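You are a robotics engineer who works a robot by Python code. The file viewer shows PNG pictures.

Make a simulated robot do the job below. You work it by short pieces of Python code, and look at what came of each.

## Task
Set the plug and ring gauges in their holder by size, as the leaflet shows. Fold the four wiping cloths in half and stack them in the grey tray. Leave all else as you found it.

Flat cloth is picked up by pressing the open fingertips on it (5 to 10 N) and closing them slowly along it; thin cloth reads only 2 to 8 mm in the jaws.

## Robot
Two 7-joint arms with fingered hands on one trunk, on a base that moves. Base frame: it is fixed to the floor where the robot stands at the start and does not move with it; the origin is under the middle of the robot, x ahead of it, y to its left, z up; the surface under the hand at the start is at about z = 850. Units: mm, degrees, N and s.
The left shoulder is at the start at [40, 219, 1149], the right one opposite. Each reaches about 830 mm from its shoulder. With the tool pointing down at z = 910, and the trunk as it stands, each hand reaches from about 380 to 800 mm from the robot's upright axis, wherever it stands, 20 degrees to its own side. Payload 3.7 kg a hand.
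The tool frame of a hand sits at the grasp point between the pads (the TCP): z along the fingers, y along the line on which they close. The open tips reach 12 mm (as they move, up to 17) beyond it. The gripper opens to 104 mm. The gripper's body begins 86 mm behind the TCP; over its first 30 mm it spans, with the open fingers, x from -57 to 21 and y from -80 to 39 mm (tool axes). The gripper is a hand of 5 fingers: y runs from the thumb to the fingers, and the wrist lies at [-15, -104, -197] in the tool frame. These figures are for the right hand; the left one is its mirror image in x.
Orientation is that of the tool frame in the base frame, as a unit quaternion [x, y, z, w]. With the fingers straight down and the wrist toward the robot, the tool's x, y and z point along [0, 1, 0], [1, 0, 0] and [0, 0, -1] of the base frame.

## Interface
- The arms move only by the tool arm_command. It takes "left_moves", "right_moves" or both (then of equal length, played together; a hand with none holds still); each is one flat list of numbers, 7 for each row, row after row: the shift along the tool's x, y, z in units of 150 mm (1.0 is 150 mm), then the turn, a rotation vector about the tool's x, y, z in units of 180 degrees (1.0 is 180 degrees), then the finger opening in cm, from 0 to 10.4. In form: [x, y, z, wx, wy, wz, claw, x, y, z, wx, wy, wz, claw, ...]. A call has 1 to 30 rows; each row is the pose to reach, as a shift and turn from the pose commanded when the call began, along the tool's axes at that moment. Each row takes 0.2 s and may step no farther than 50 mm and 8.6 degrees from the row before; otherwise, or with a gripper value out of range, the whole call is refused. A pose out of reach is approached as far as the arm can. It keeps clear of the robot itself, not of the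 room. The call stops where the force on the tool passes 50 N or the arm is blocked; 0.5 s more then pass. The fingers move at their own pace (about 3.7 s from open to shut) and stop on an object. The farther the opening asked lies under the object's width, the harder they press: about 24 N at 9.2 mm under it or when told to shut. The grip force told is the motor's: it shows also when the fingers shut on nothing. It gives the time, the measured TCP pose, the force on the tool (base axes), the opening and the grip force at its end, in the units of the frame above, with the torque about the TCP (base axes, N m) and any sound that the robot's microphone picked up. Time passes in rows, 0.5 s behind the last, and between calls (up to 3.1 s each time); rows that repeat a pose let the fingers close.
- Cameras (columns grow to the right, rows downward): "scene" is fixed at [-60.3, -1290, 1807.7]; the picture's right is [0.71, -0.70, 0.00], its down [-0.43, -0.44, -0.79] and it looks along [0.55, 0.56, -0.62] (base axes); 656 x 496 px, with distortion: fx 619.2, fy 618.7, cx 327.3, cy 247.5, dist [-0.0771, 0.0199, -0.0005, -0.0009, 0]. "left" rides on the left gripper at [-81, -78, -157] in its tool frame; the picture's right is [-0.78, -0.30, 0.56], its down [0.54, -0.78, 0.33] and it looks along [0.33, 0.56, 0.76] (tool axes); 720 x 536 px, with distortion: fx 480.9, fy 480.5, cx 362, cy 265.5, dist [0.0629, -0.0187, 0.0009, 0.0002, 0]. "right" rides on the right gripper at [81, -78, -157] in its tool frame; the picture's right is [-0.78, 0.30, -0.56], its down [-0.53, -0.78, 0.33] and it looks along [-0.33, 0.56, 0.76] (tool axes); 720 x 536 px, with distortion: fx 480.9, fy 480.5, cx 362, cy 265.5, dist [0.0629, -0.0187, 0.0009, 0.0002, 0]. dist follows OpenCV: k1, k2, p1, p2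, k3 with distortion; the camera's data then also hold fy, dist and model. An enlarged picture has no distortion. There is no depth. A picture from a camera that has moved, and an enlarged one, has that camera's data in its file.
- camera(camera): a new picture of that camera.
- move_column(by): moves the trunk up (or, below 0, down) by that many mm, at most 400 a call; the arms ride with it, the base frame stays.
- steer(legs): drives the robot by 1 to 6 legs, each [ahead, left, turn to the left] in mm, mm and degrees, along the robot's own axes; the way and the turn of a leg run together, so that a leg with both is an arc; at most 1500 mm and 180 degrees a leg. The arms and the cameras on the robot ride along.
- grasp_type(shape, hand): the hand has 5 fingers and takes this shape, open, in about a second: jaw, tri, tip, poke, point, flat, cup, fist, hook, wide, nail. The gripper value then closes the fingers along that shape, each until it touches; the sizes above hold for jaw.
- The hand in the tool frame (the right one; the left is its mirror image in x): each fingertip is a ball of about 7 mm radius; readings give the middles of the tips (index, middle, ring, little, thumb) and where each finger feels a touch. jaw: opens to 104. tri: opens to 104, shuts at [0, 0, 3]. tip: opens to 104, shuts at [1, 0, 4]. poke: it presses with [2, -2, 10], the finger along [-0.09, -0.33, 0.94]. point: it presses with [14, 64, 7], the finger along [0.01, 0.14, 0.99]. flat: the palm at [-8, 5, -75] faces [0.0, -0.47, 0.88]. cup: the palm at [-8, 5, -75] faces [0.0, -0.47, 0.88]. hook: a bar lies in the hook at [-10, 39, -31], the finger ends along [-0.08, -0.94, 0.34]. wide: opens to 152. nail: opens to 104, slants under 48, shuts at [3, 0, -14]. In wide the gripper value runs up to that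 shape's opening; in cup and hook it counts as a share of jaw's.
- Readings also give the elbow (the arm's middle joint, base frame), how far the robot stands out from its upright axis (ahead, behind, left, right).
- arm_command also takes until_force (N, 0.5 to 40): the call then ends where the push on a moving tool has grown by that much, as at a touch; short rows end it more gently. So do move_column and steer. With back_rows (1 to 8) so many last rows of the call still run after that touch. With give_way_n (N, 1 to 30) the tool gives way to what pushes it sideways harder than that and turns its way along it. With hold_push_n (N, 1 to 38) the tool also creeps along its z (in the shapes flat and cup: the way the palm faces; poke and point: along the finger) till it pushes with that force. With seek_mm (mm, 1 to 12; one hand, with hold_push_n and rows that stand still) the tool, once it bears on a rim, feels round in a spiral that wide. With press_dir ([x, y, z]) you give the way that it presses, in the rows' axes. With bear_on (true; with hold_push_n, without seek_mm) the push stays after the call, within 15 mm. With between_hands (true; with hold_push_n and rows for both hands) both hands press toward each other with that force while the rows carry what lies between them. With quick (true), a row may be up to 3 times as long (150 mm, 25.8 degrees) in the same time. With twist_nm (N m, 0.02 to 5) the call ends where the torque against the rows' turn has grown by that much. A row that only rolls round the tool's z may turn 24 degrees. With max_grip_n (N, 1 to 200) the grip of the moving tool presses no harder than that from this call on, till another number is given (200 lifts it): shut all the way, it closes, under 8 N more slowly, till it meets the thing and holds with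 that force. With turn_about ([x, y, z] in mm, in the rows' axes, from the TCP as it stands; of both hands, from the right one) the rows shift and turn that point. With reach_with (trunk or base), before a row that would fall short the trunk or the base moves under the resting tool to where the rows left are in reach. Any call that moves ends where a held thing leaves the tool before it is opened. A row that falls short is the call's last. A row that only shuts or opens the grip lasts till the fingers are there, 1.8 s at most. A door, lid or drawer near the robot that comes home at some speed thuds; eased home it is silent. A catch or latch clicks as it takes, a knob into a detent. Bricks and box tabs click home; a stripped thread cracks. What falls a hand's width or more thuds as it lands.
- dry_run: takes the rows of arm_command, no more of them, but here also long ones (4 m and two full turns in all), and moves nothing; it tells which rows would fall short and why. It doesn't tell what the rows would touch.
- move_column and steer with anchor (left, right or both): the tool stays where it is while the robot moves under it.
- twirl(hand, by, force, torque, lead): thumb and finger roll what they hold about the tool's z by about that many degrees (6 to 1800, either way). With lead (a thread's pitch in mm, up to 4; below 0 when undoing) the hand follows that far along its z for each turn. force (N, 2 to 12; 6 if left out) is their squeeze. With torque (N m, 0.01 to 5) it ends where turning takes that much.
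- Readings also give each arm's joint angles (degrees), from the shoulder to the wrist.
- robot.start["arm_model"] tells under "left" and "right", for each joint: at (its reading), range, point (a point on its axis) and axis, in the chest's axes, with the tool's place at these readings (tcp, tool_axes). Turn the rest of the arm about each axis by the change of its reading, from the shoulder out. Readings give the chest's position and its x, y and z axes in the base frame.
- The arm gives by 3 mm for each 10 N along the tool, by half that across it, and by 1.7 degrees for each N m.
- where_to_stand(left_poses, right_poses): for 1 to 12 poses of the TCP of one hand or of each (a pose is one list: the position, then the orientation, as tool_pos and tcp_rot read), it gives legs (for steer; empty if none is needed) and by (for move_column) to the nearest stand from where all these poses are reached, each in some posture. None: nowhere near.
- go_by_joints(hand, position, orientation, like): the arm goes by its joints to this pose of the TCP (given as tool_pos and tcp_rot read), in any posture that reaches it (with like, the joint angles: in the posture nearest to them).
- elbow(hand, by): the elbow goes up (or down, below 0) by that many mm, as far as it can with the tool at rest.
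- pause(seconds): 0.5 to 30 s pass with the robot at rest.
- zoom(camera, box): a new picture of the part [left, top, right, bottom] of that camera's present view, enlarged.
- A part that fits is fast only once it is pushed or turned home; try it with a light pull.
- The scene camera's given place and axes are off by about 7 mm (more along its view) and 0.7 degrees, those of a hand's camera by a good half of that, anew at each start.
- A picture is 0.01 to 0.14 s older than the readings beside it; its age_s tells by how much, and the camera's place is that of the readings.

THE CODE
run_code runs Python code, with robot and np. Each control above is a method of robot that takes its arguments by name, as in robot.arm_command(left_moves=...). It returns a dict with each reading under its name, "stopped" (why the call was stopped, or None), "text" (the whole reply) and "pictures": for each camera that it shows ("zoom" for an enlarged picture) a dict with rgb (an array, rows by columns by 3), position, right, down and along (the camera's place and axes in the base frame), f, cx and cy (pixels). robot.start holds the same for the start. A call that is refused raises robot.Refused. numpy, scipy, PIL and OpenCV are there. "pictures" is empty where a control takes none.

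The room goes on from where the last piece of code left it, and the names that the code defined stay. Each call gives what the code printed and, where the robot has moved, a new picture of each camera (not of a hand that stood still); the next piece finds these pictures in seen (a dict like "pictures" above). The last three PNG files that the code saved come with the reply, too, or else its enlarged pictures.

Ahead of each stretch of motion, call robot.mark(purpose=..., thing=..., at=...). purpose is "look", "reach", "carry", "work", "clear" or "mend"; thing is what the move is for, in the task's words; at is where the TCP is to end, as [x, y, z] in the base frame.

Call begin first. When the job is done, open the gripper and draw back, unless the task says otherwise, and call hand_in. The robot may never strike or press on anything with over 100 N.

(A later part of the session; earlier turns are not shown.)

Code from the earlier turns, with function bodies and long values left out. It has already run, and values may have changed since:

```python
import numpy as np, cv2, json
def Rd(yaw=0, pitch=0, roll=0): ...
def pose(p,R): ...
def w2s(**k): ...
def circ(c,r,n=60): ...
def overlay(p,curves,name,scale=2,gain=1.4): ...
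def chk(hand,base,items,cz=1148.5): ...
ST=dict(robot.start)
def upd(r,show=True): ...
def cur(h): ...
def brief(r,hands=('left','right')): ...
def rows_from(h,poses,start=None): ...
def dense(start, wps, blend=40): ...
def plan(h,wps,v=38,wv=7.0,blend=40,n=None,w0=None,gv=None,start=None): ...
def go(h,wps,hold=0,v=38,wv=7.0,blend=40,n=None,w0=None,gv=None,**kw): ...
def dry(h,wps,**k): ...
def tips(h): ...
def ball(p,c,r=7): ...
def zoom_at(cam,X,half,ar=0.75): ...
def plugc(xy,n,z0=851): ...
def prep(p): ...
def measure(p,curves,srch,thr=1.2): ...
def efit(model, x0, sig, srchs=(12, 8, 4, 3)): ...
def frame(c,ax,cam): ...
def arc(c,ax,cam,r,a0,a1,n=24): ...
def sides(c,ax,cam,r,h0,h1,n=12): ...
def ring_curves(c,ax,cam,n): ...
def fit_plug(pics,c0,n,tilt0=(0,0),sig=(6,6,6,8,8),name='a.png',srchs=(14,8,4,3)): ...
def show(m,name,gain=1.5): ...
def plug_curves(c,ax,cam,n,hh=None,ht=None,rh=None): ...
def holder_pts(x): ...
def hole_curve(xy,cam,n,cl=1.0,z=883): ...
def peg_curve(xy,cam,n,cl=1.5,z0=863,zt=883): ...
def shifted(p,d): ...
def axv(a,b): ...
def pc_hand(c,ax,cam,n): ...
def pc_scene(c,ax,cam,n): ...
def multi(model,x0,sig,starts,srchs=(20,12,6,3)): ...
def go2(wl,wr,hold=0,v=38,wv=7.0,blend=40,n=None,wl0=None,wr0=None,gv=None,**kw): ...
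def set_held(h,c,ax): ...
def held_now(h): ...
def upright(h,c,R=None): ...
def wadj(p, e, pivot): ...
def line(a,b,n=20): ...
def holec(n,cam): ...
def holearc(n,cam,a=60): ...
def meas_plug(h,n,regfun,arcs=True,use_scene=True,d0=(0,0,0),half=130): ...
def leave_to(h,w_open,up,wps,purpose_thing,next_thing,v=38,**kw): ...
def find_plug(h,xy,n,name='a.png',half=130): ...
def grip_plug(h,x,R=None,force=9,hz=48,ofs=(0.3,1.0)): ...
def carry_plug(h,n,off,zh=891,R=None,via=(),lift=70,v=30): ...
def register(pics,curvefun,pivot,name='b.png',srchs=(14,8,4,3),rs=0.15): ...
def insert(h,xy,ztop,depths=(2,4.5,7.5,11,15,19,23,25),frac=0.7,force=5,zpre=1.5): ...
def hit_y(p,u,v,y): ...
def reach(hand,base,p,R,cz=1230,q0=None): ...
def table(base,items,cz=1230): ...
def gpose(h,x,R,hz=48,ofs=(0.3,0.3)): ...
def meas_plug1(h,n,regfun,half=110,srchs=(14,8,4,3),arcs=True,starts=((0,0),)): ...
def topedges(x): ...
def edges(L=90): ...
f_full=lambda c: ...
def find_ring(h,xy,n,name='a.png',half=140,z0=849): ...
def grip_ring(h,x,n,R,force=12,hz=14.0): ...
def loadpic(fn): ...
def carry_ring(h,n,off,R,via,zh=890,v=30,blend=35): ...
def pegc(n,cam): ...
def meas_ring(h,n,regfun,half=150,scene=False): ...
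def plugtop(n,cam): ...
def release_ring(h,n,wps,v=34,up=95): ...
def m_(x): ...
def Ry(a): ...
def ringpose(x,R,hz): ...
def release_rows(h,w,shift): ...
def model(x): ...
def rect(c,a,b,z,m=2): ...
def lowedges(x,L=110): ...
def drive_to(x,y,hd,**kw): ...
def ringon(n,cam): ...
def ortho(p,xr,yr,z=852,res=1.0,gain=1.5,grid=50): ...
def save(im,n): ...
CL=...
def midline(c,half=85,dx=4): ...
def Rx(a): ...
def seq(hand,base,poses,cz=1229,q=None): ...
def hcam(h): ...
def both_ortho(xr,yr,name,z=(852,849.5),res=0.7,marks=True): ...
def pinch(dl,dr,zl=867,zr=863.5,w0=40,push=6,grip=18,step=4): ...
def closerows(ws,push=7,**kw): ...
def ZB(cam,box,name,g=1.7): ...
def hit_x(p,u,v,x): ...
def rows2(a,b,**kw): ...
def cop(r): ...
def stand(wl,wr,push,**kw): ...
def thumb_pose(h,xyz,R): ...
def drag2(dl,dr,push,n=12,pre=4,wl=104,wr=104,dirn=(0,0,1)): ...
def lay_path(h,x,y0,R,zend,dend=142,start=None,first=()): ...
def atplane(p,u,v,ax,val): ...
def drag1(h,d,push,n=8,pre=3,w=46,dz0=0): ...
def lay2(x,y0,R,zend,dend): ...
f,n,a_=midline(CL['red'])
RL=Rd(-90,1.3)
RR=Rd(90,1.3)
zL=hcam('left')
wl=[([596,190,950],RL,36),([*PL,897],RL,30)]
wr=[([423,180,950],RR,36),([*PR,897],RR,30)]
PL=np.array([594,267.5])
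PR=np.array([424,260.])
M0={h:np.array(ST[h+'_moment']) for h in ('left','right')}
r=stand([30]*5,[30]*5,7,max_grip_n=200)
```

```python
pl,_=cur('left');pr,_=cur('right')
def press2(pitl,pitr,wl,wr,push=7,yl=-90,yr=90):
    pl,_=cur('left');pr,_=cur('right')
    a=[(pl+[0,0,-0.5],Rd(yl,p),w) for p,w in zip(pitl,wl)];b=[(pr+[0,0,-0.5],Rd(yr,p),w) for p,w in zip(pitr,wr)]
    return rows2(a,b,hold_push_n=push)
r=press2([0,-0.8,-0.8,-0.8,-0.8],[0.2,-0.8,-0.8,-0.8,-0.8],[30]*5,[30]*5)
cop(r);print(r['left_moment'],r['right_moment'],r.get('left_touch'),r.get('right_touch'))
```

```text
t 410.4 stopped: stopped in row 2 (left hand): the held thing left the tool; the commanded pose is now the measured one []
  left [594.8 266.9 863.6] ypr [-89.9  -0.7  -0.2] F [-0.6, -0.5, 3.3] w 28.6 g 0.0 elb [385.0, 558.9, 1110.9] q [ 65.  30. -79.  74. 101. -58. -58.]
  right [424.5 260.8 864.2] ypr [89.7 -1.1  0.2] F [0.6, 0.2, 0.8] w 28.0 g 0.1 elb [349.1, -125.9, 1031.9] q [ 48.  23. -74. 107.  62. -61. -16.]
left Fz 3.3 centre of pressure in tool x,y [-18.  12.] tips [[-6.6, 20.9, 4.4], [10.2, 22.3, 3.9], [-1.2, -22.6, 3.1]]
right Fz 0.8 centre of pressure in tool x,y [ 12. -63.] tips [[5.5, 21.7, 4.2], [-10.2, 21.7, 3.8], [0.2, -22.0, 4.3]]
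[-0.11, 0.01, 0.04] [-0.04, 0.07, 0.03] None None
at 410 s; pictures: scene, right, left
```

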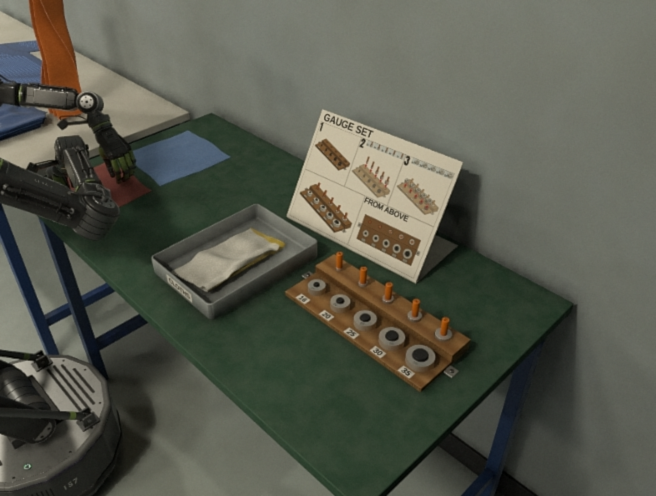

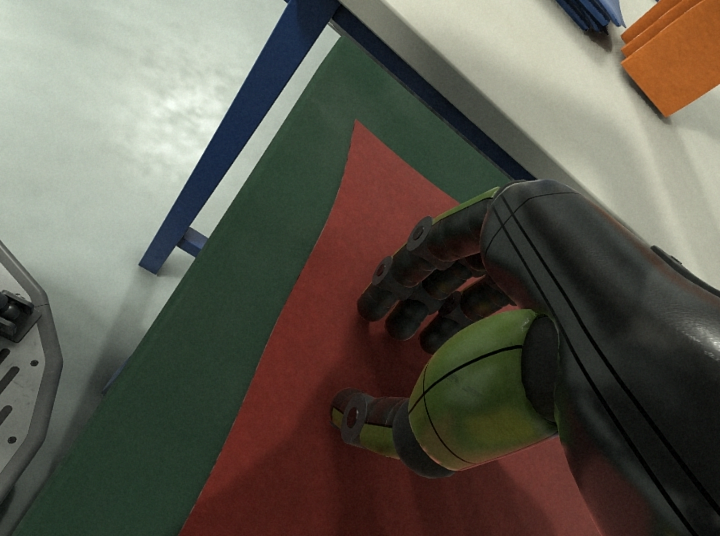

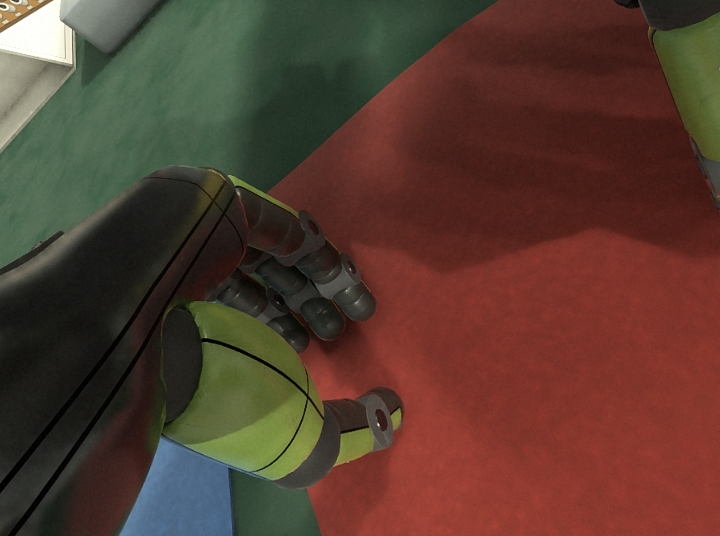

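```python
r=press2([0,-0.8,-0.8,-0.8,-0.8,-0.8],[0.2,-0.8,-0.8,-0.8,-0.8,-0.8],[30]*6,[30]*6)
cop(r);print(r['left_moment'],r['right_moment'],r.get('left_touch'),r.get('right_touch'),M0['left'].tolist(),M0['right'].tolist())
```

```text
t 412.1 stopped: None []
  left [595.1 267.  863.2] ypr [-90.    0.6   0.1] F [-0.8, -0.5, 7.9] w 29.4 g 0.0 elb [388.0, 556.1, 1112.8] q [ 65.  29. -80.  74. 100. -58. -57.]
  right [424.8 261.5 863.1] ypr [90.   0.5 -0.3] F [-0.1, -0.1, 6.9] w 28.6 g 0.1 elb [353.1, -121.0, 1033.1] q [ 48.  22. -74. 106.  61. -63. -15.]
left Fz 7.0 centre of pressure in tool x,y [ 3. 12.] tips [[-6.1, 21.5, 4.0], [10.2, 23.0, 4.5], [1.0, -24.6, 4.2]]
right Fz 7.7 centre of pressure in tool x,y [-0.  5.] tips [[5.5, 21.7, 4.2], [-10.2, 21.7, 3.8], [1.4, -23.6, 2.4]]
[-0.15, -0.07, -0.01] [0.05, 0.06, -0.04] None None [-0.07, -0.05, 0.04] [0.01, 0.06, 0.02]
at 412 s; pictures: scene
```

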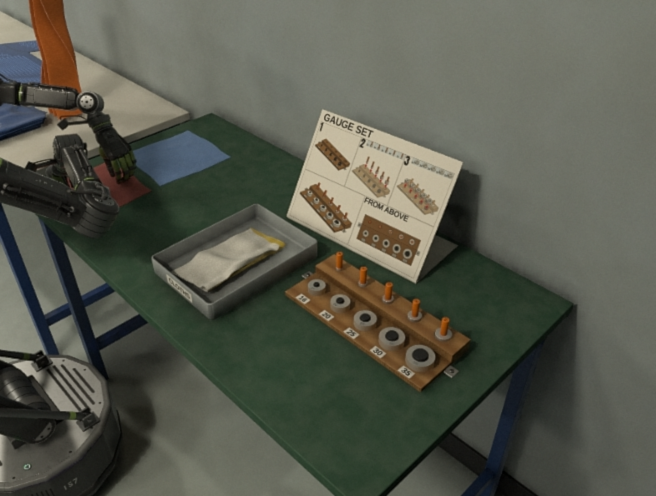

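```python
ws=[30,27,24,21,18,15,12,8,4,0,0,0]
r=press2([-0.4]*len(ws),[-0.5]*len(ws),ws,ws,push=7)
print(r['left_fingertips'],r['right_fingertips'])
both_ortho((350,670),(110,420),'o.png')
```

```text
t 413.5 stopped: stopped in row 3 (right hand): the held thing left the tool; the commanded pose is now the measured one []
  left [596.  266.3 862.2] ypr [-90.    0.1   0. ] F [0.2, -0.2, 0.1] w 21.3 g 8.2 elb [386.9, 556.1, 1111.8] q [ 65.  30. -80.  74. 100. -58. -57.]
  right [425.4 262.9 861.8] ypr [90.1  0.3  0.1] F [0.0, 1.3, 1.6] w 20.2 g 10.3 elb [352.9, -119.9, 1032.0] q [ 48.  22. -74. 106.  62. -62. -16.]
[[-6.4, 12.0, 3.8], [11.2, 16.9, 2.6], [27.0, 14.4, -0.4], [43.3, 14.9, -11.8], [-1.1, -8.8, 0.3]] [[6.2, 12.3, 1.8], [-12.0, 18.4, 3.1], [-27.0, 14.0, 0.5], [-42.8, 15.9, -12.2], [0.3, -7.1, -0.1]]
left tcp in its camera world [593.3 266.3 861. ]
right tcp in its camera world [425.1 266.7 860.8]
at 414 s; pictures: scene, right, left, o.png
```

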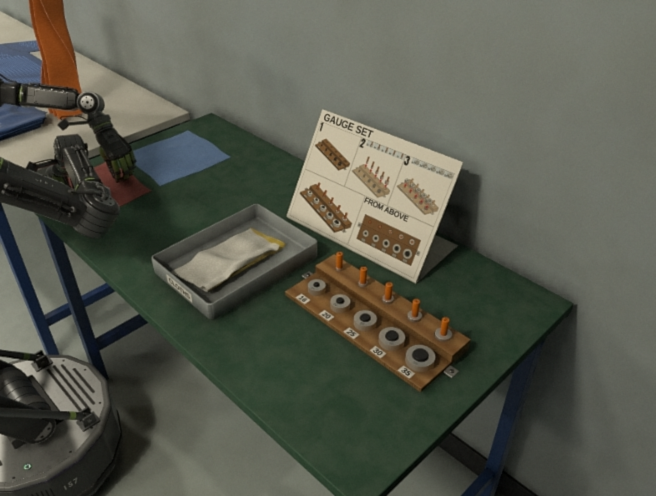

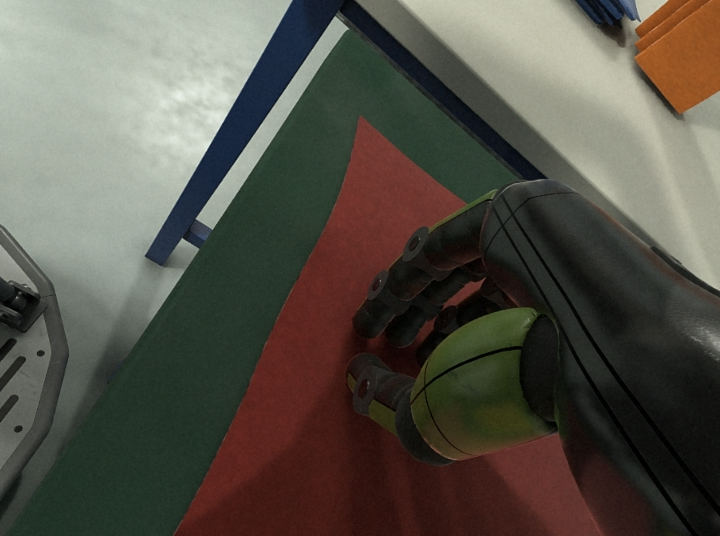

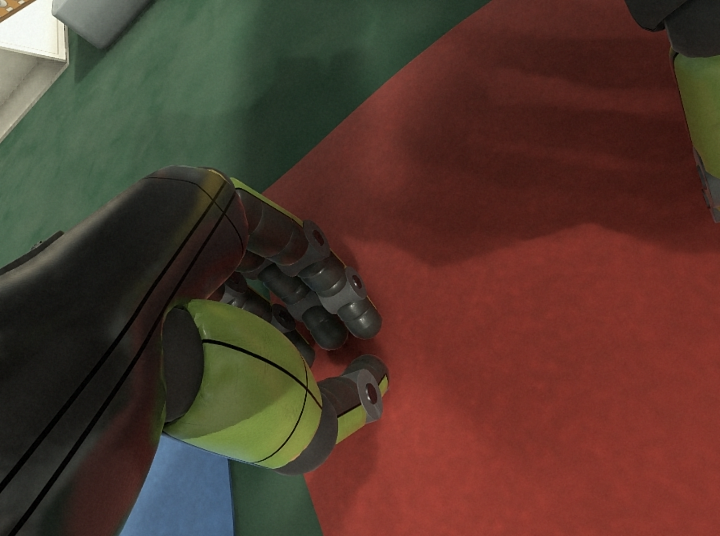

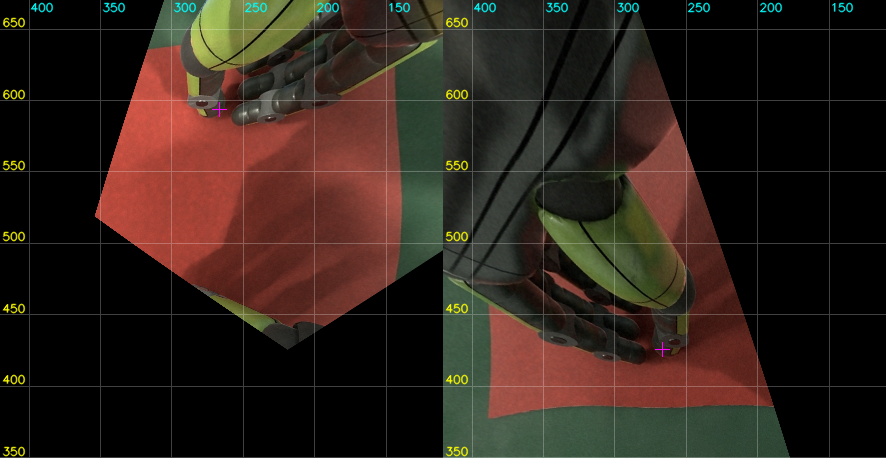

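```python
robot.mark(purpose='mend',thing='red wiping cloth',at=[594,258.5,862])
pl,_=cur('left');pr,_=cur('right')
prof=[(0,4,22),(.2,6,32),(.5,6,44),(.8,6,55),(1,5,60),(1,4,60),(1,2.5,60)]
a=[(np.array([594,pl[1]+(258.5-pl[1])*s,pl[2]+z]),Rd(-90,0.2),w) for s,z,w in prof];b=[(np.array([424,pr[1]+(269-pr[1])*s,pr[2]+z]),Rd(90,0.1),w) for s,z,w in prof]
r=rows2(a,b)
M0={h:np.array(ST[h+'_moment']) for h in ('left','right')};print(M0['left'].tolist(),M0['right'].tolist())
r=press2([0.2]*5,[0.1]*5,[60]*5,[60]*5)
cop(r)
```

```text
t 415.4 stopped: None []
  left [593.1 259.  865.1] ypr [-90.    0.2   0. ] F [0.1, -0.2, -0.1] w 58.8 g 0.0 elb [387.8, 554.1, 1111.9] q [ 65.  29. -80.  75. 100. -58. -56.]
  right [423.9 269.2 863.9] ypr [90.1  0.1 -0.2] F [0.0, -0.2, -0.1] w 59.6 g 0.1 elb [354.1, -116.0, 1032.1] q [ 48.  21. -74. 106.  61. -63. -15.]
[-0.08, -0.01, 0.03] [0.03, 0.0, -0.01]
t 416.6 stopped: None []
  left [593.7 257.6 862.9] ypr [-90.   -0.5   0.1] F [-0.1, 0.7, 7.3] w 59.4 g 0.1 elb [388.1, 552.1, 1109.1] q [ 64.  29. -79.  74. 100. -58. -57.]
  right [423.9 269.7 862.4] ypr [90.1 -0.1  0.1] F [0.8, -0.4, 7.2] w 60.2 g 0.1 elb [354.1, -115.0, 1031.1] q [ 48.  21. -74. 106.  61. -62. -15.]
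left Fz 6.3 centre of pressure in tool x,y [ -2. -38.] tips [[-5.8, 37.3, 4.2], [10.7, 36.3, 4.2], [0.1, -38.5, 3.1]]
right Fz 7.5 centre of pressure in tool x,y [  0. -28.] tips [[6.2, 37.5, 3.7], [-10.6, 36.9, 3.6], [-0.4, -38.4, 2.8]]
at 417 s; pictures: scene, right, left
```

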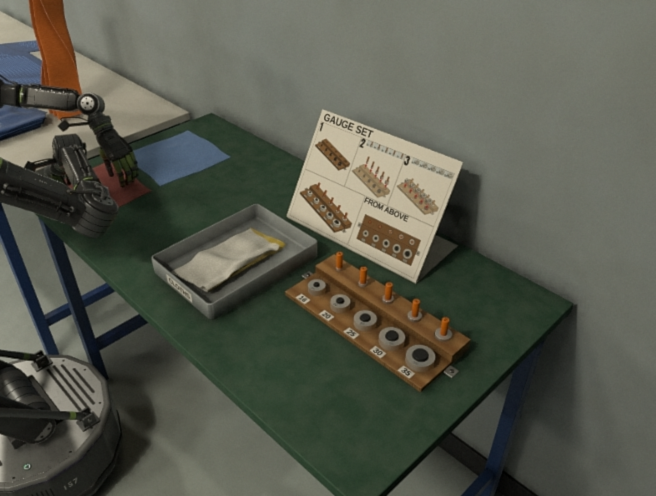

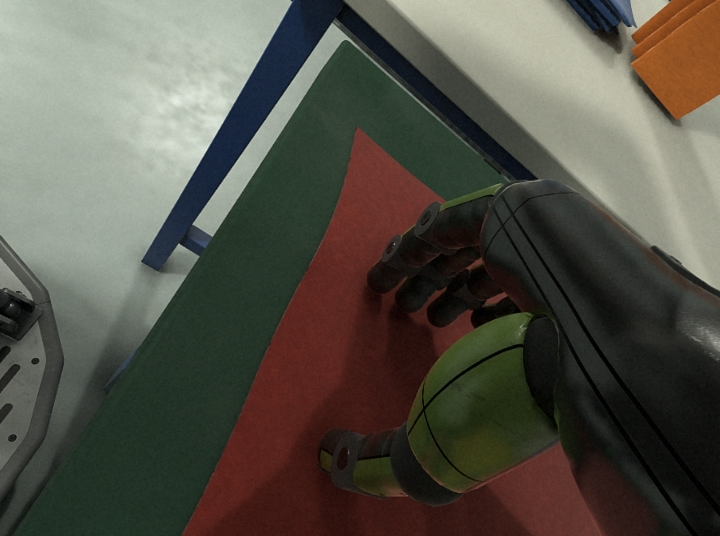

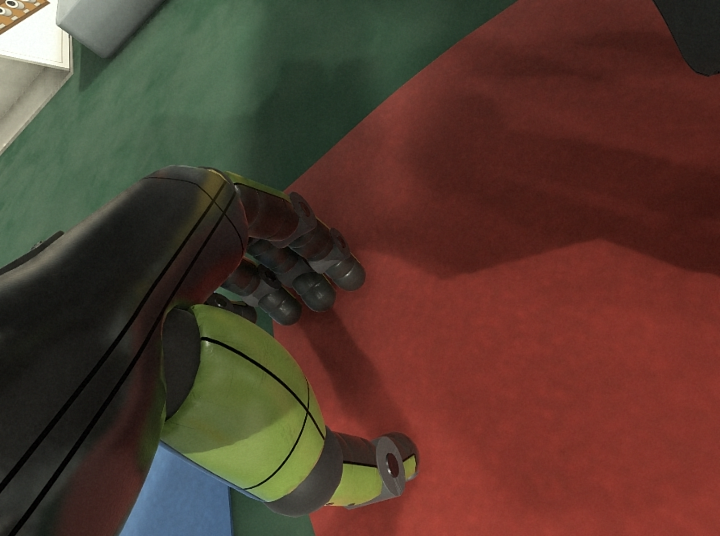

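```python
ws=[60,60,60,56,52,48,44,44]
r=press2([-0.5]*len(ws),[-0.4]*len(ws),ws,ws,push=7)
cop(r)
both_ortho((350,670),(110,420),'o.png')
```

```text
t 419.9 stopped: None []
  left [593.7 255.1 863.1] ypr [-90.   -0.2   0.2] F [-0.2, -4.1, 7.4] w 36.1 g 0.8 elb [387.9, 551.0, 1109.0] q [ 64.  28. -79.  74. 100. -58. -56.]
  right [424.4 270.2 862.7] ypr [89.8 -0.2  0.1] F [0.7, 1.6, 9.3] w 46.5 g 3.8 elb [353.9, -114.0, 1030.9] q [ 48.  21. -74. 106.  61. -62. -15.]
left Fz 7.0 centre of pressure in tool x,y [ 4. 16.] tips [[-6.4, 24.9, 4.2], [10.3, 32.1, 3.8], [-1.0, -21.9, 3.3]]
right Fz 6.9 centre of pressure in tool x,y [  4. -35.] tips [[6.8, 28.8, 4.1], [-11.4, 29.6, 4.1], [0.2, -33.0, 3.4]]
left tcp in its camera world [591.  255.1 861.9]
right tcp in its camera world [424.1 274.  861.7]
at 420 s; pictures: scene, right, left, o.png
```

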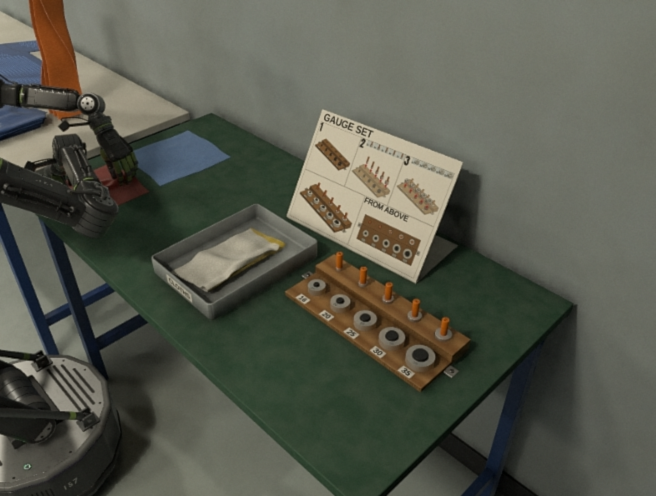

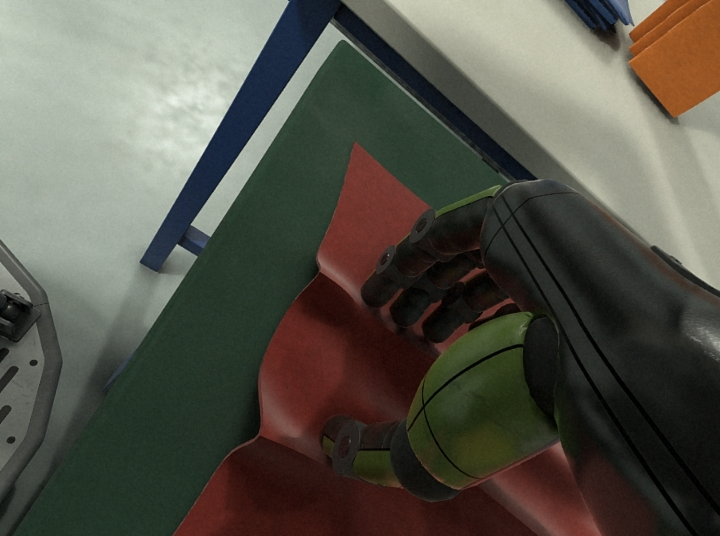

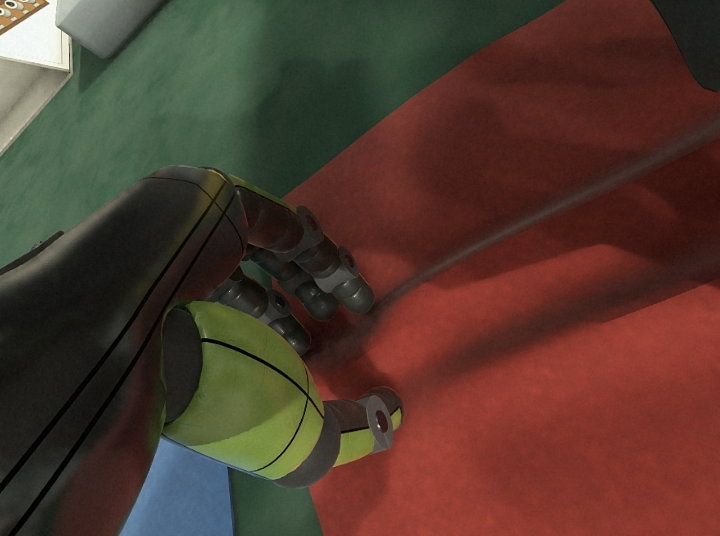

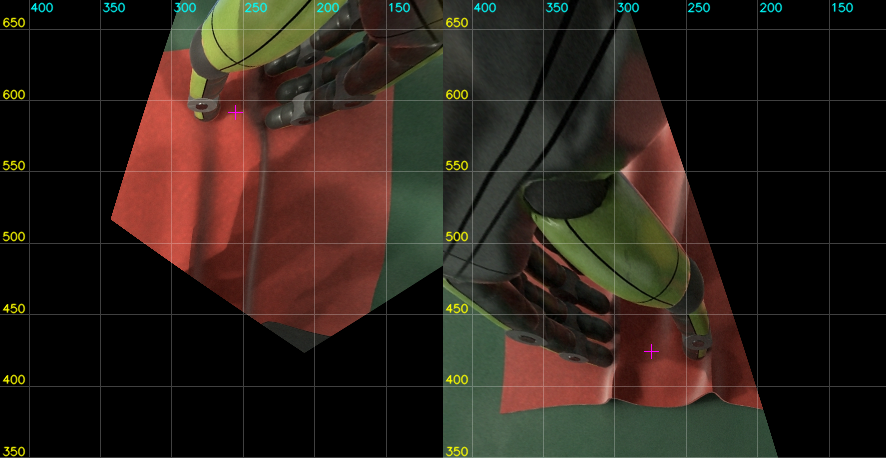

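```python
pl,_=cur('left');pr,_=cur('right')
ws=[46,50,55,60,64,66,66]
a=[(pl+[0,0,-0.3],Rd(-90,-0.5),w) for w in ws];b=[(pr+[0,0,-0.3],Rd(90,-0.6),w) for w in ws]
r=rows2(a,b,hold_push_n=5)
cop(r)
both_ortho((350,670),(110,420),'o.png')
```

```text
t 422.8 stopped: None []
  left [594.6 258.4 863.6] ypr [-89.9   0.7  -0.1] F [-0.2, 3.6, 5.7] w 65.8 g 0.2 elb [390.0, 549.8, 1110.9] q [ 65.  28. -80.  74.  99. -58. -56.]
  right [423.8 269.7 862.4] ypr [90.3  0.6  0. ] F [-0.4, -1.4, 5.0] w 63.6 g 0.1 elb [355.1, -112.9, 1032.2] q [ 48.  20. -75. 106.  61. -63. -15.]
left Fz 6.2 centre of pressure in tool x,y [13. 24.] tips [[-6.3, 40.4, 4.0], [11.0, 41.4, 3.9], [-0.4, -40.8, 2.8]]
right Fz 4.8 centre of pressure in tool x,y [-11.  25.] tips [[5.1, 40.9, 4.5], [-11.0, 38.9, 3.2], [0.4, -41.5, 2.7]]
left tcp in its camera world [591.9 258.4 862.4]
right tcp in its camera world [423.5 273.5 861.4]
at 423 s; pictures: scene, right, left, o.png
```

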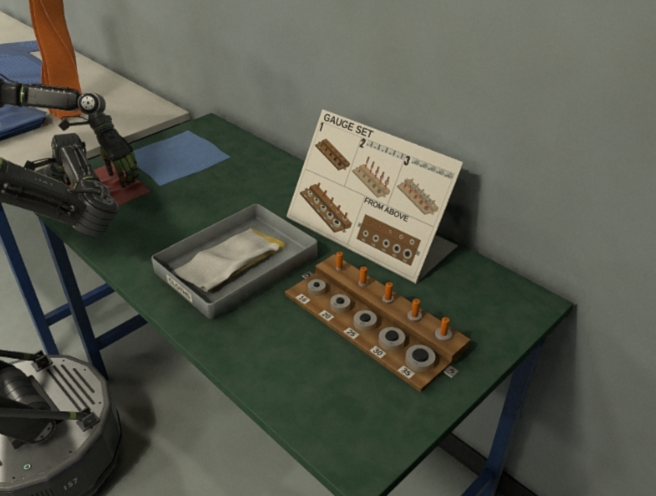

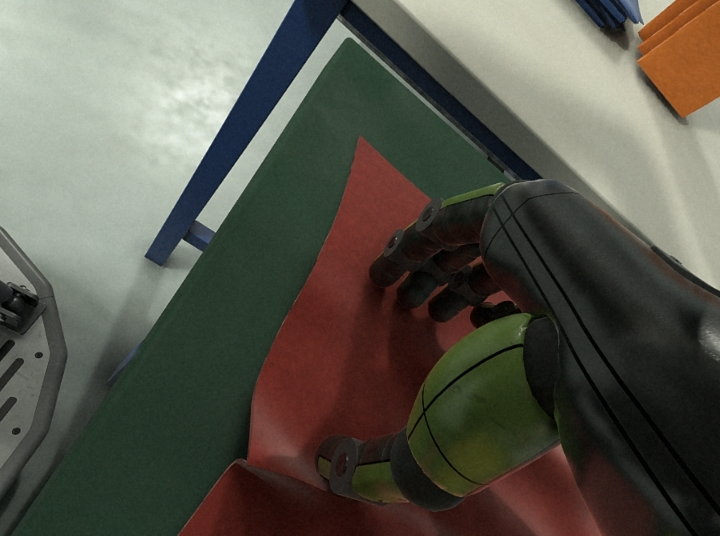

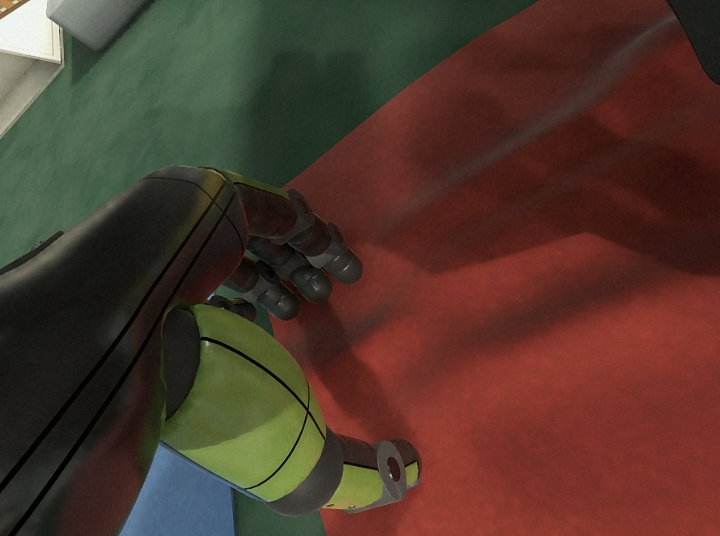

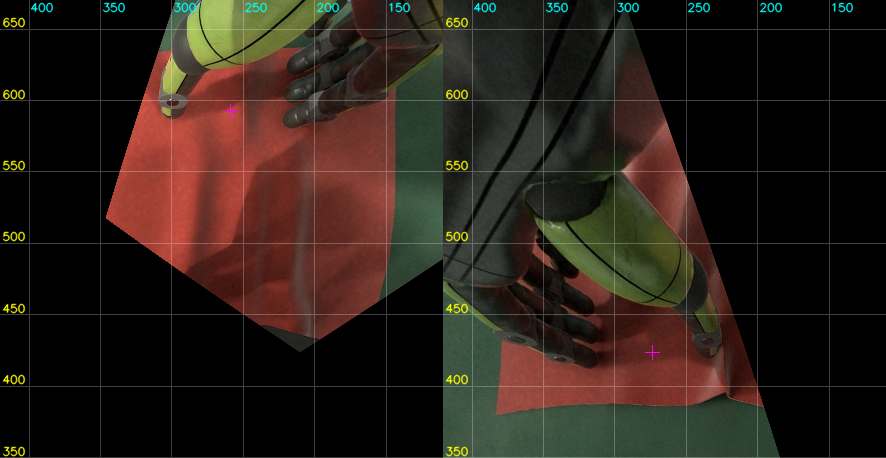

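```python
pl,_=cur('left');pr,_=cur('right')
prof=[(0,5),(.3,8),(.7,8),(1,6),(1,3),(1,1)]
a=[(np.array([594,pl[1]+(284-pl[1])*s,pl[2]+z]),Rd(-90,-0.5),66-14*s) for s,z in prof]
b=[(np.array([424,pr[1]+(260-pr[1])*s,pr[2]+z]),Rd(90,-0.5),w) for s,z,w in [(0,6,64),(.1,14,60),(.4,22,54),(.7,26,48),(1,28,42),(1,28,40)]]
r=rows2(a,b)
M0={h:np.array(ST[h+'_moment']) for h in ('left','right')}
def press1(h,pit,ws,push=7,yaw=None,dys=None):
    p,_=cur(h);yaw=yaw if yaw is not None else (-90 if h=='left' else 90)
    dys=dys or [0]*len(ws)
    a=[(p+[0,dy,-0.5],Rd(yaw,q),w) for q,w,dy in zip(pit,ws,dys)]
    return brief(robot.arm_command(**{h+'_moves':rows_from(h,a)},hold_push_n=push),(h,))
ws=[52,52,52,52,48,44,40,37,37]
r=press1('left',[-0.5]*len(ws),ws)
cop(r)
both_ortho((350,670),(110,420),'o.png')
```

```text
t 424.5 stopped: None []
  left [592.5 282.3 863.4] ypr [-90.1   0.8  -0.3] F [-0.1, -1.5, 3.3] w 51.5 g 0.0 elb [381.1, 566.0, 1111.8] q [ 64.  32. -79.  75. 100. -60. -58.]
  right [423.8 259.4 888. ] ypr [89.7  0.8 -0. ] F [0.3, 0.1, 0.1] w 38.6 g 0.1 elb [360.0, -122.1, 1041.9] q [ 50.  22. -73. 110.  63. -66. -12.]
t 427.0 stopped: None []
  left [593.3 281.  863.4] ypr [-90.2   0.2   0.6] F [-1.3, -2.6, 8.6] w 35.3 g 0.1 elb [380.0, 567.1, 1109.9] q [ 64.  32. -78.  75. 100. -59. -58.]
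left Fz 7.0 centre of pressure in tool x,y [ 1. 12.] tips [[-5.6, 26.5, 4.2], [11.1, 25.5, 3.5], [0.2, -26.1, 4.1]]
right Fz -0.2 centre of pressure in tool x,y [-60.  20.] tips [[5.9, 27.1, 4.1], [-10.4, 27.4, 4.6], [-0.4, -28.5, 2.9]]
left tcp in its camera world [590.6 281.  862.2]
right tcp in its camera world [423.2 263.1 886.8]
at 427 s; pictures: scene, right, left, o.png
```

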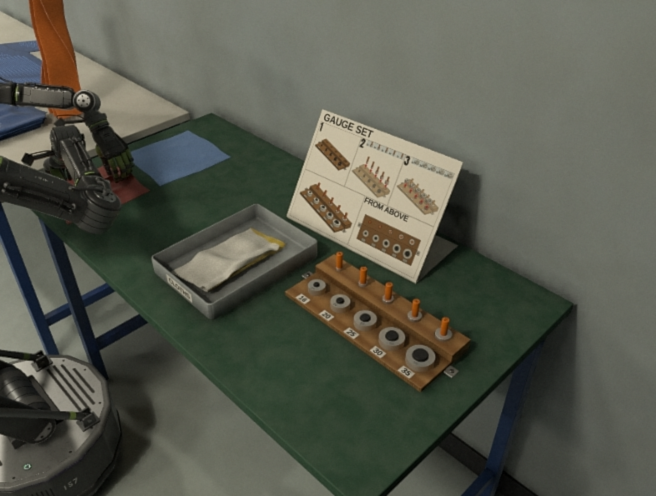

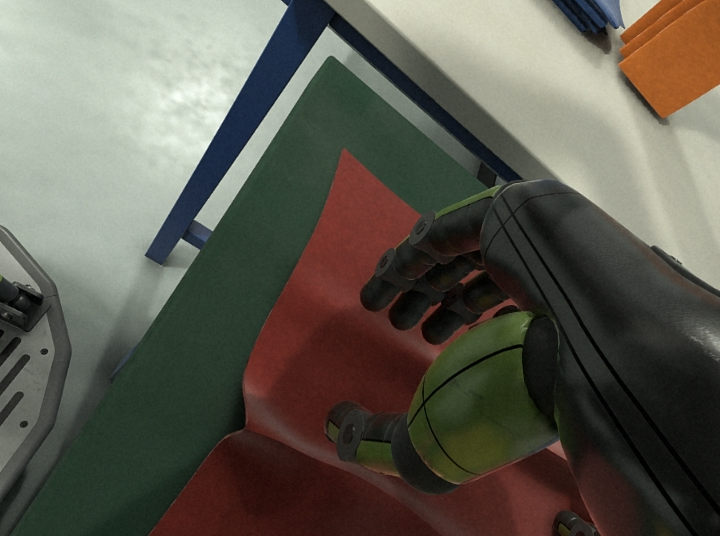

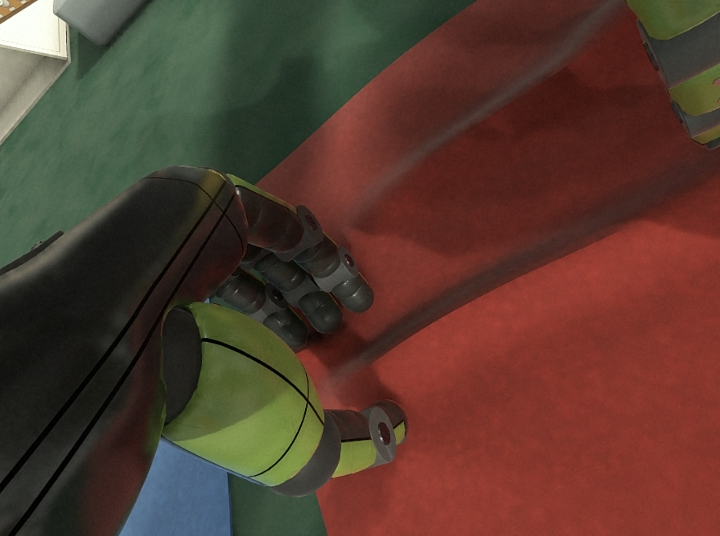

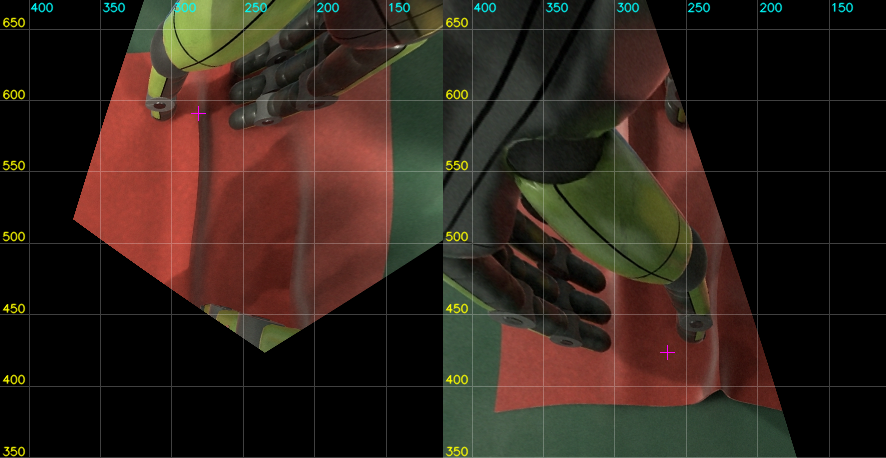

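```python
ws=[40,45,50,55,58,58]
r=press1('left',[-0.4]*len(ws),ws,push=5)
both_ortho((350,670),(110,420),'a.png')
pl,_=cur('left');pr,_=cur('right')
prof=[(0,5),(.3,9),(.7,9),(1,7),(1,4),(1,2)]
a=[(np.array([594,pl[1]+(266.5-pl[1])*s,pl[2]+z]),Rd(-90,-0.3),58-20*s) for s,z in prof]
b=[(np.array([424,pr[1]+(253.5-pr[1])*s,z]),Rd(90,-0.5),38) for s,z in [(.4,886),(.8,882),(1,877),(1,872),(1,868),(1,865)]]
r=rows2(a,b)
M0={h:np.array(ST[h+'_moment']) for h in ('left','right')}
r=press2([-0.3]*5,[-0.5]*5,[38]*5,[38]*5,push=8)
cop(r)
both_ortho((350,670),(110,420),'o.png')
```

```text
t 429.3 stopped: None []
  left [593.7 285.8 863.1] ypr [-89.8   0.5  -0.2] F [0.1, 3.9, 5.6] w 59.1 g 0.1 elb [380.0, 568.0, 1111.0] q [ 64.  32. -78.  75. 100. -60. -58.]
left tcp in its camera world [591.  285.8 861.9]
right tcp in its camera world [423.3 264.2 886.6]
t 431.0 stopped: None []
  left [593.5 264.8 863.2] ypr [-89.9   0.7  -0.3] F [0.5, 0.9, 1.9] w 36.7 g 0.1 elb [385.9, 555.0, 1109.1] q [ 64.  29. -78.  74.  98. -59. -56.]
  right [423.7 252.6 865.8] ypr [90.   0.6  0. ] F [0.3, 0.1, 0.3] w 37.5 g 0.1 elb [349.9, -128.8, 1034.1] q [ 48.  23. -74. 108.  62. -63. -16.]
t 432.5 stopped: None []
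  left [593.3 264.6 862.7] ypr [-89.9  -0.    0.2] F [-1.6, 2.0, 9.8] w 38.1 g 0.0 elb [384.8, 555.9, 1107.2] q [ 64.  29. -78.  74.  99. -59. -57.]
  right [423.9 254.1 862.8] ypr [90.1  0.2 -0.2] F [-0.5, -0.6, 7.2] w 37.5 g 0.1 elb [348.9, -128.2, 1032.9] q [ 48.  23. -74. 107.  62. -62. -16.]
left Fz 7.7 centre of pressure in tool x,y [-3. -6.] tips [[-6.8, 26.7, 3.9], [11.2, 26.4, 3.4], [0.1, -27.1, 3.0]]
right Fz 7.7 centre of pressure in tool x,y [-0. 22.] tips [[6.1, 25.2, 3.7], [-10.2, 25.4, 4.7], [0.0, -26.1, 2.1]]
left tcp in its camera world [590.6 264.6 861.5]
right tcp in its camera world [423.6 257.9 861.8]
at 432 s; pictures: scene, right, left, a.png, o.png
```

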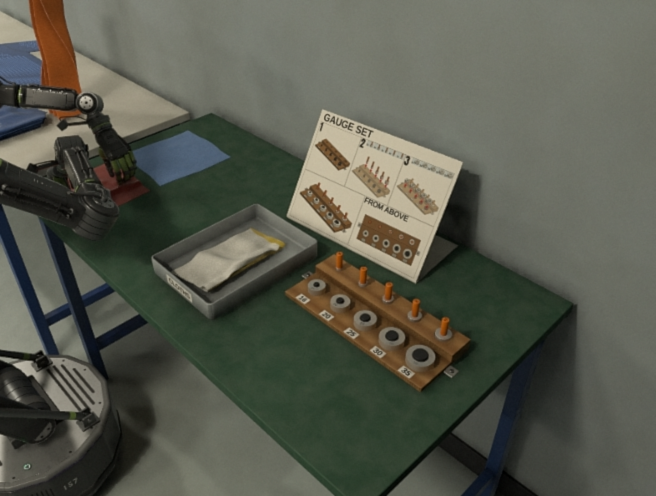

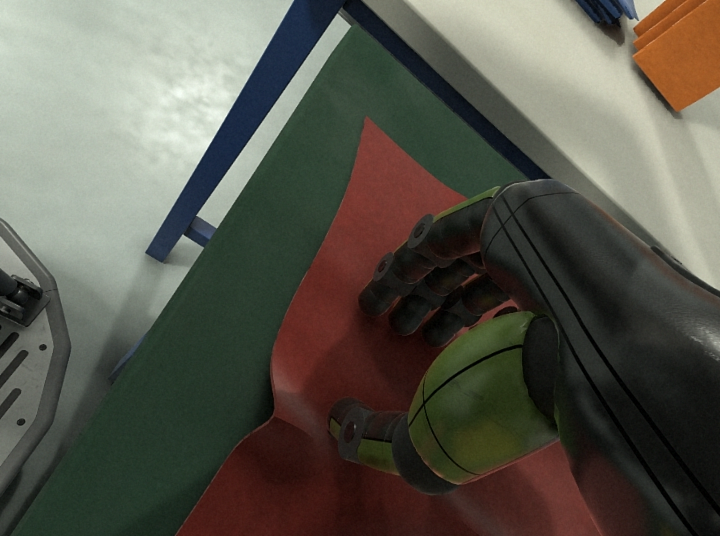

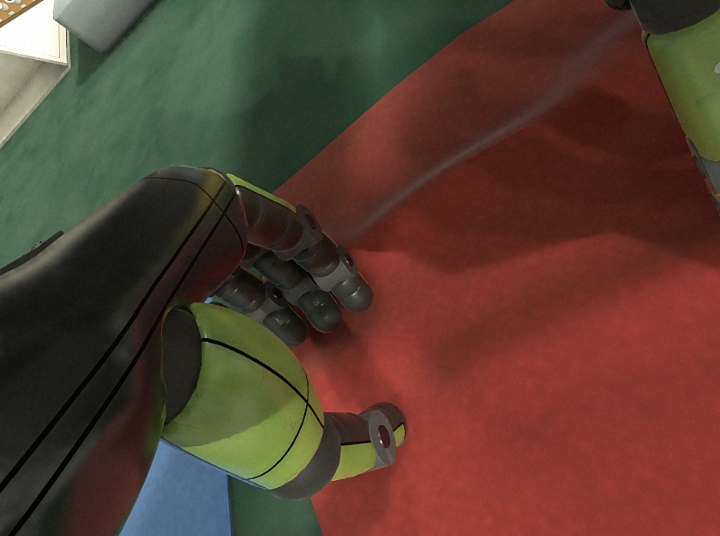

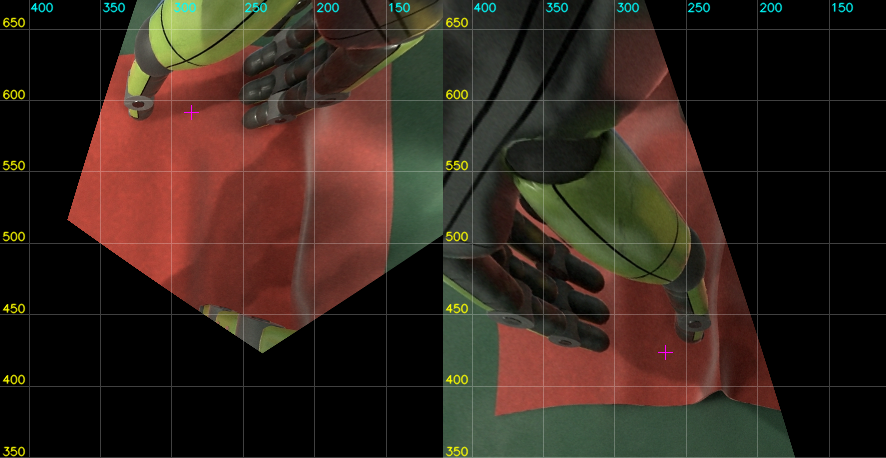

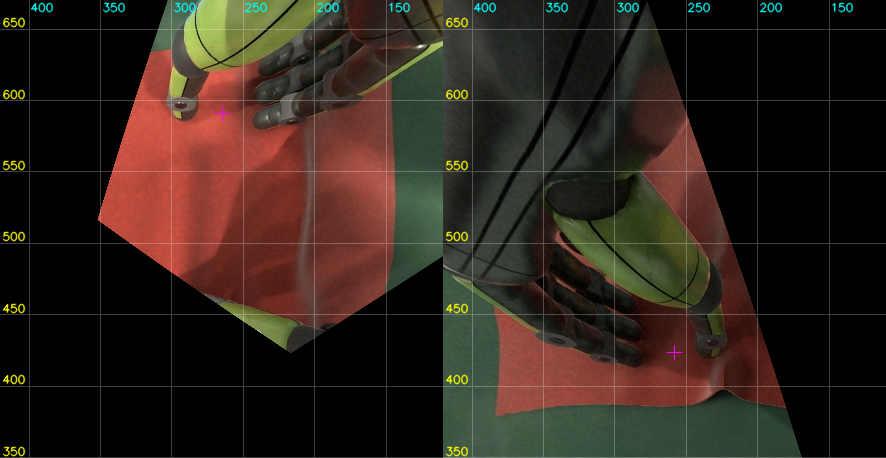

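```python
ws=[38,38,38,35,32,29,26,23,23]
r=press2([-0.2]*len(ws),[0.2]*len(ws),ws,ws,push=8)
cop(r)
both_ortho((350,670),(110,420),'o.png')
```

```text
t 434.4 stopped: stopped in row 6 (left hand): the held thing left the tool; the commanded pose is now the measured one []
  left [594.1 261.5 863. ] ypr [-90.   -0.5   0.1] F [-1.0, -1.1, 3.1] w 25.8 g 0.1 elb [384.9, 555.1, 1106.0] q [ 64.  29. -78.  74.  99. -58. -57.]
  right [424.7 253.7 861.6] ypr [90.2 -0.6  0.2] F [0.0, -0.1, 0.7] w 23.0 g 6.3 elb [347.0, -131.1, 1031.9] q [ 47.  24. -74. 107.  63. -62. -17.]
left Fz 6.8 centre of pressure in tool x,y [-4. -1.] tips [[-6.1, 20.8, 4.3], [10.5, 21.8, 4.7], [0.3, -19.6, 3.9]]
right Fz 7.3 centre of pressure in tool x,y [1. 3.] tips [[6.3, 16.2, 2.9], [-11.2, 18.0, 2.9], [0.4, -12.2, 0.8]]
left tcp in its camera world [591.4 261.5 861.8]
right tcp in its camera world [424.4 257.5 860.6]
at 435 s; pictures: scene, right, left, o.png
```

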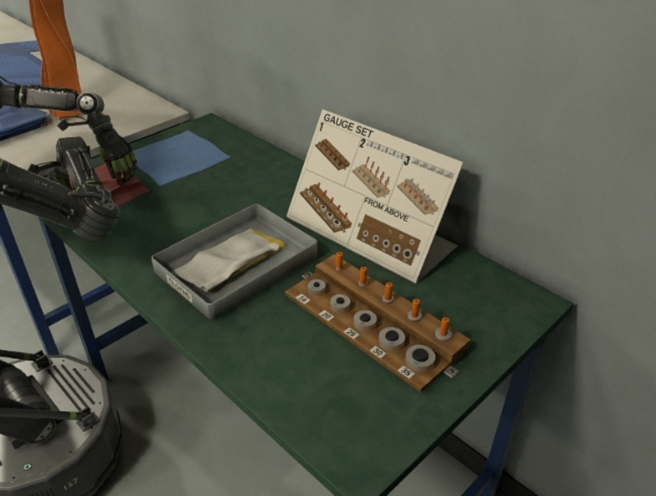

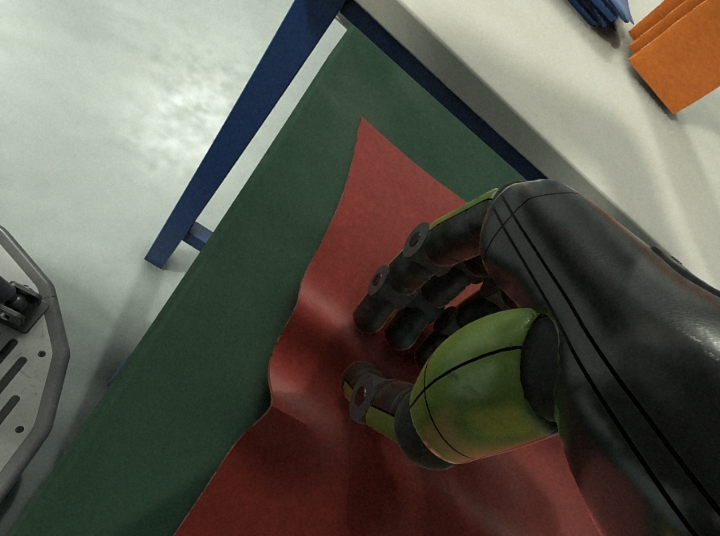

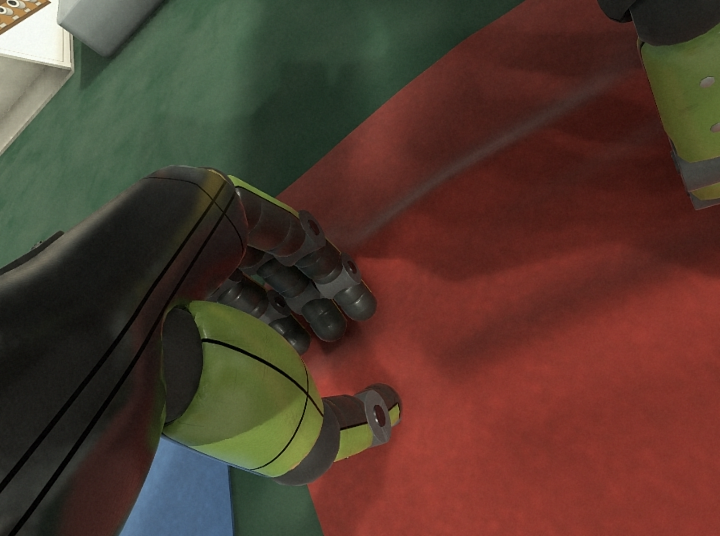

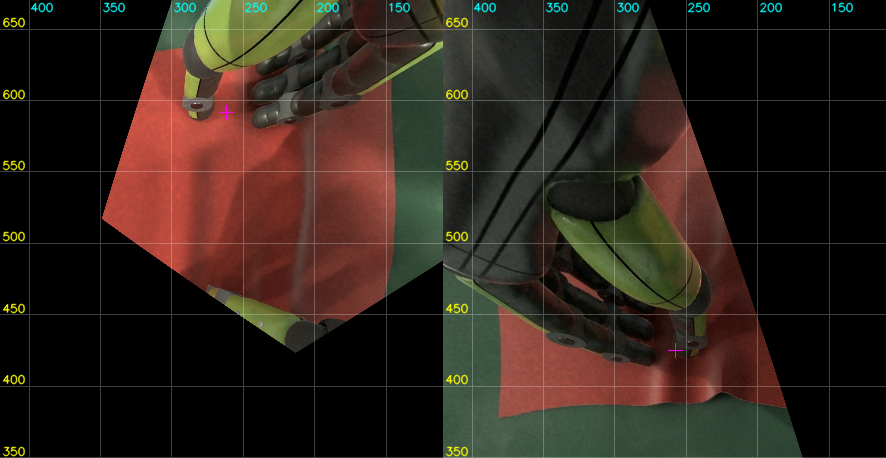

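```python
pl,_=cur('left');pr,_=cur('right')
prof=[(0,5,0),(.3,9,.3),(.7,10,.7),(1,8,1),(1,5,1),(1,3,1)]
a=[(np.array([594,pl[1]+(258-pl[1])*s,pl[2]+z]),Rd(-90,-0.2),26+14*q) for s,z,q in prof]
b=[(np.array([424,pr[1]+(242.5-pr[1])*s,pr[2]+z+1+3*(z>6)]),Rd(90,0.1),23+17*q) for s,z,q in prof]
r=rows2(a,b)
M0={h:np.array(ST[h+'_moment']) for h in ('left','right')}
ws=[40]*5+[37,34,31,28,25,25]
r=press2([-0.2]*len(ws),[0.1]*len(ws),ws,ws,push=8)
cop(r)
both_ortho((350,670),(110,420),'o.png')
```

```text
t 436.2 stopped: None []
  left [594.2 258.8 864.7] ypr [-90.    0.3   0.1] F [0.2, 0.1, 0.1] w 38.6 g 0.0 elb [387.1, 552.9, 1107.0] q [ 64.  29. -78.  74.  98. -59. -55.]
  right [423.4 242.9 865.8] ypr [90.2 -0.1 -0.1] F [0.2, 0.2, 0.1] w 39.5 g 0.0 elb [345.1, -140.0, 1035.1] q [ 47.  25. -73. 109.  63. -62. -17.]
t 439.9 stopped: None []
  left [594.1 255.7 862. ] ypr [-90.   -0.2   0. ] F [0.1, -3.6, 7.0] w 23.5 g 1.4 elb [387.0, 549.0, 1104.1] q [ 63.  28. -78.  73.  98. -59. -56.]
  right [423.4 245.1 862.5] ypr [89.8 -0.6 -0.2] F [-0.4, 2.8, 10.0] w 23.8 g 0.0 elb [343.7, -139.0, 1032.8] q [ 47.  25. -73. 109.  62. -62. -17.]
left Fz 7.5 centre of pressure in tool x,y [ 9. 11.] tips [[-6.3, 17.2, 3.3], [10.7, 20.0, 3.3], [-0.2, -13.8, 2.1]]
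right Fz 7.9 centre of pressure in tool x,y [ 3. -3.] tips [[6.4, 19.4, 4.7], [-11.1, 19.1, 4.5], [-0.3, -17.3, 2.0]]
left tcp in its camera world [591.4 255.7 860.8]
right tcp in its camera world [423.1 248.9 861.5]
at 440 s; pictures: scene, right, left, o.png
```

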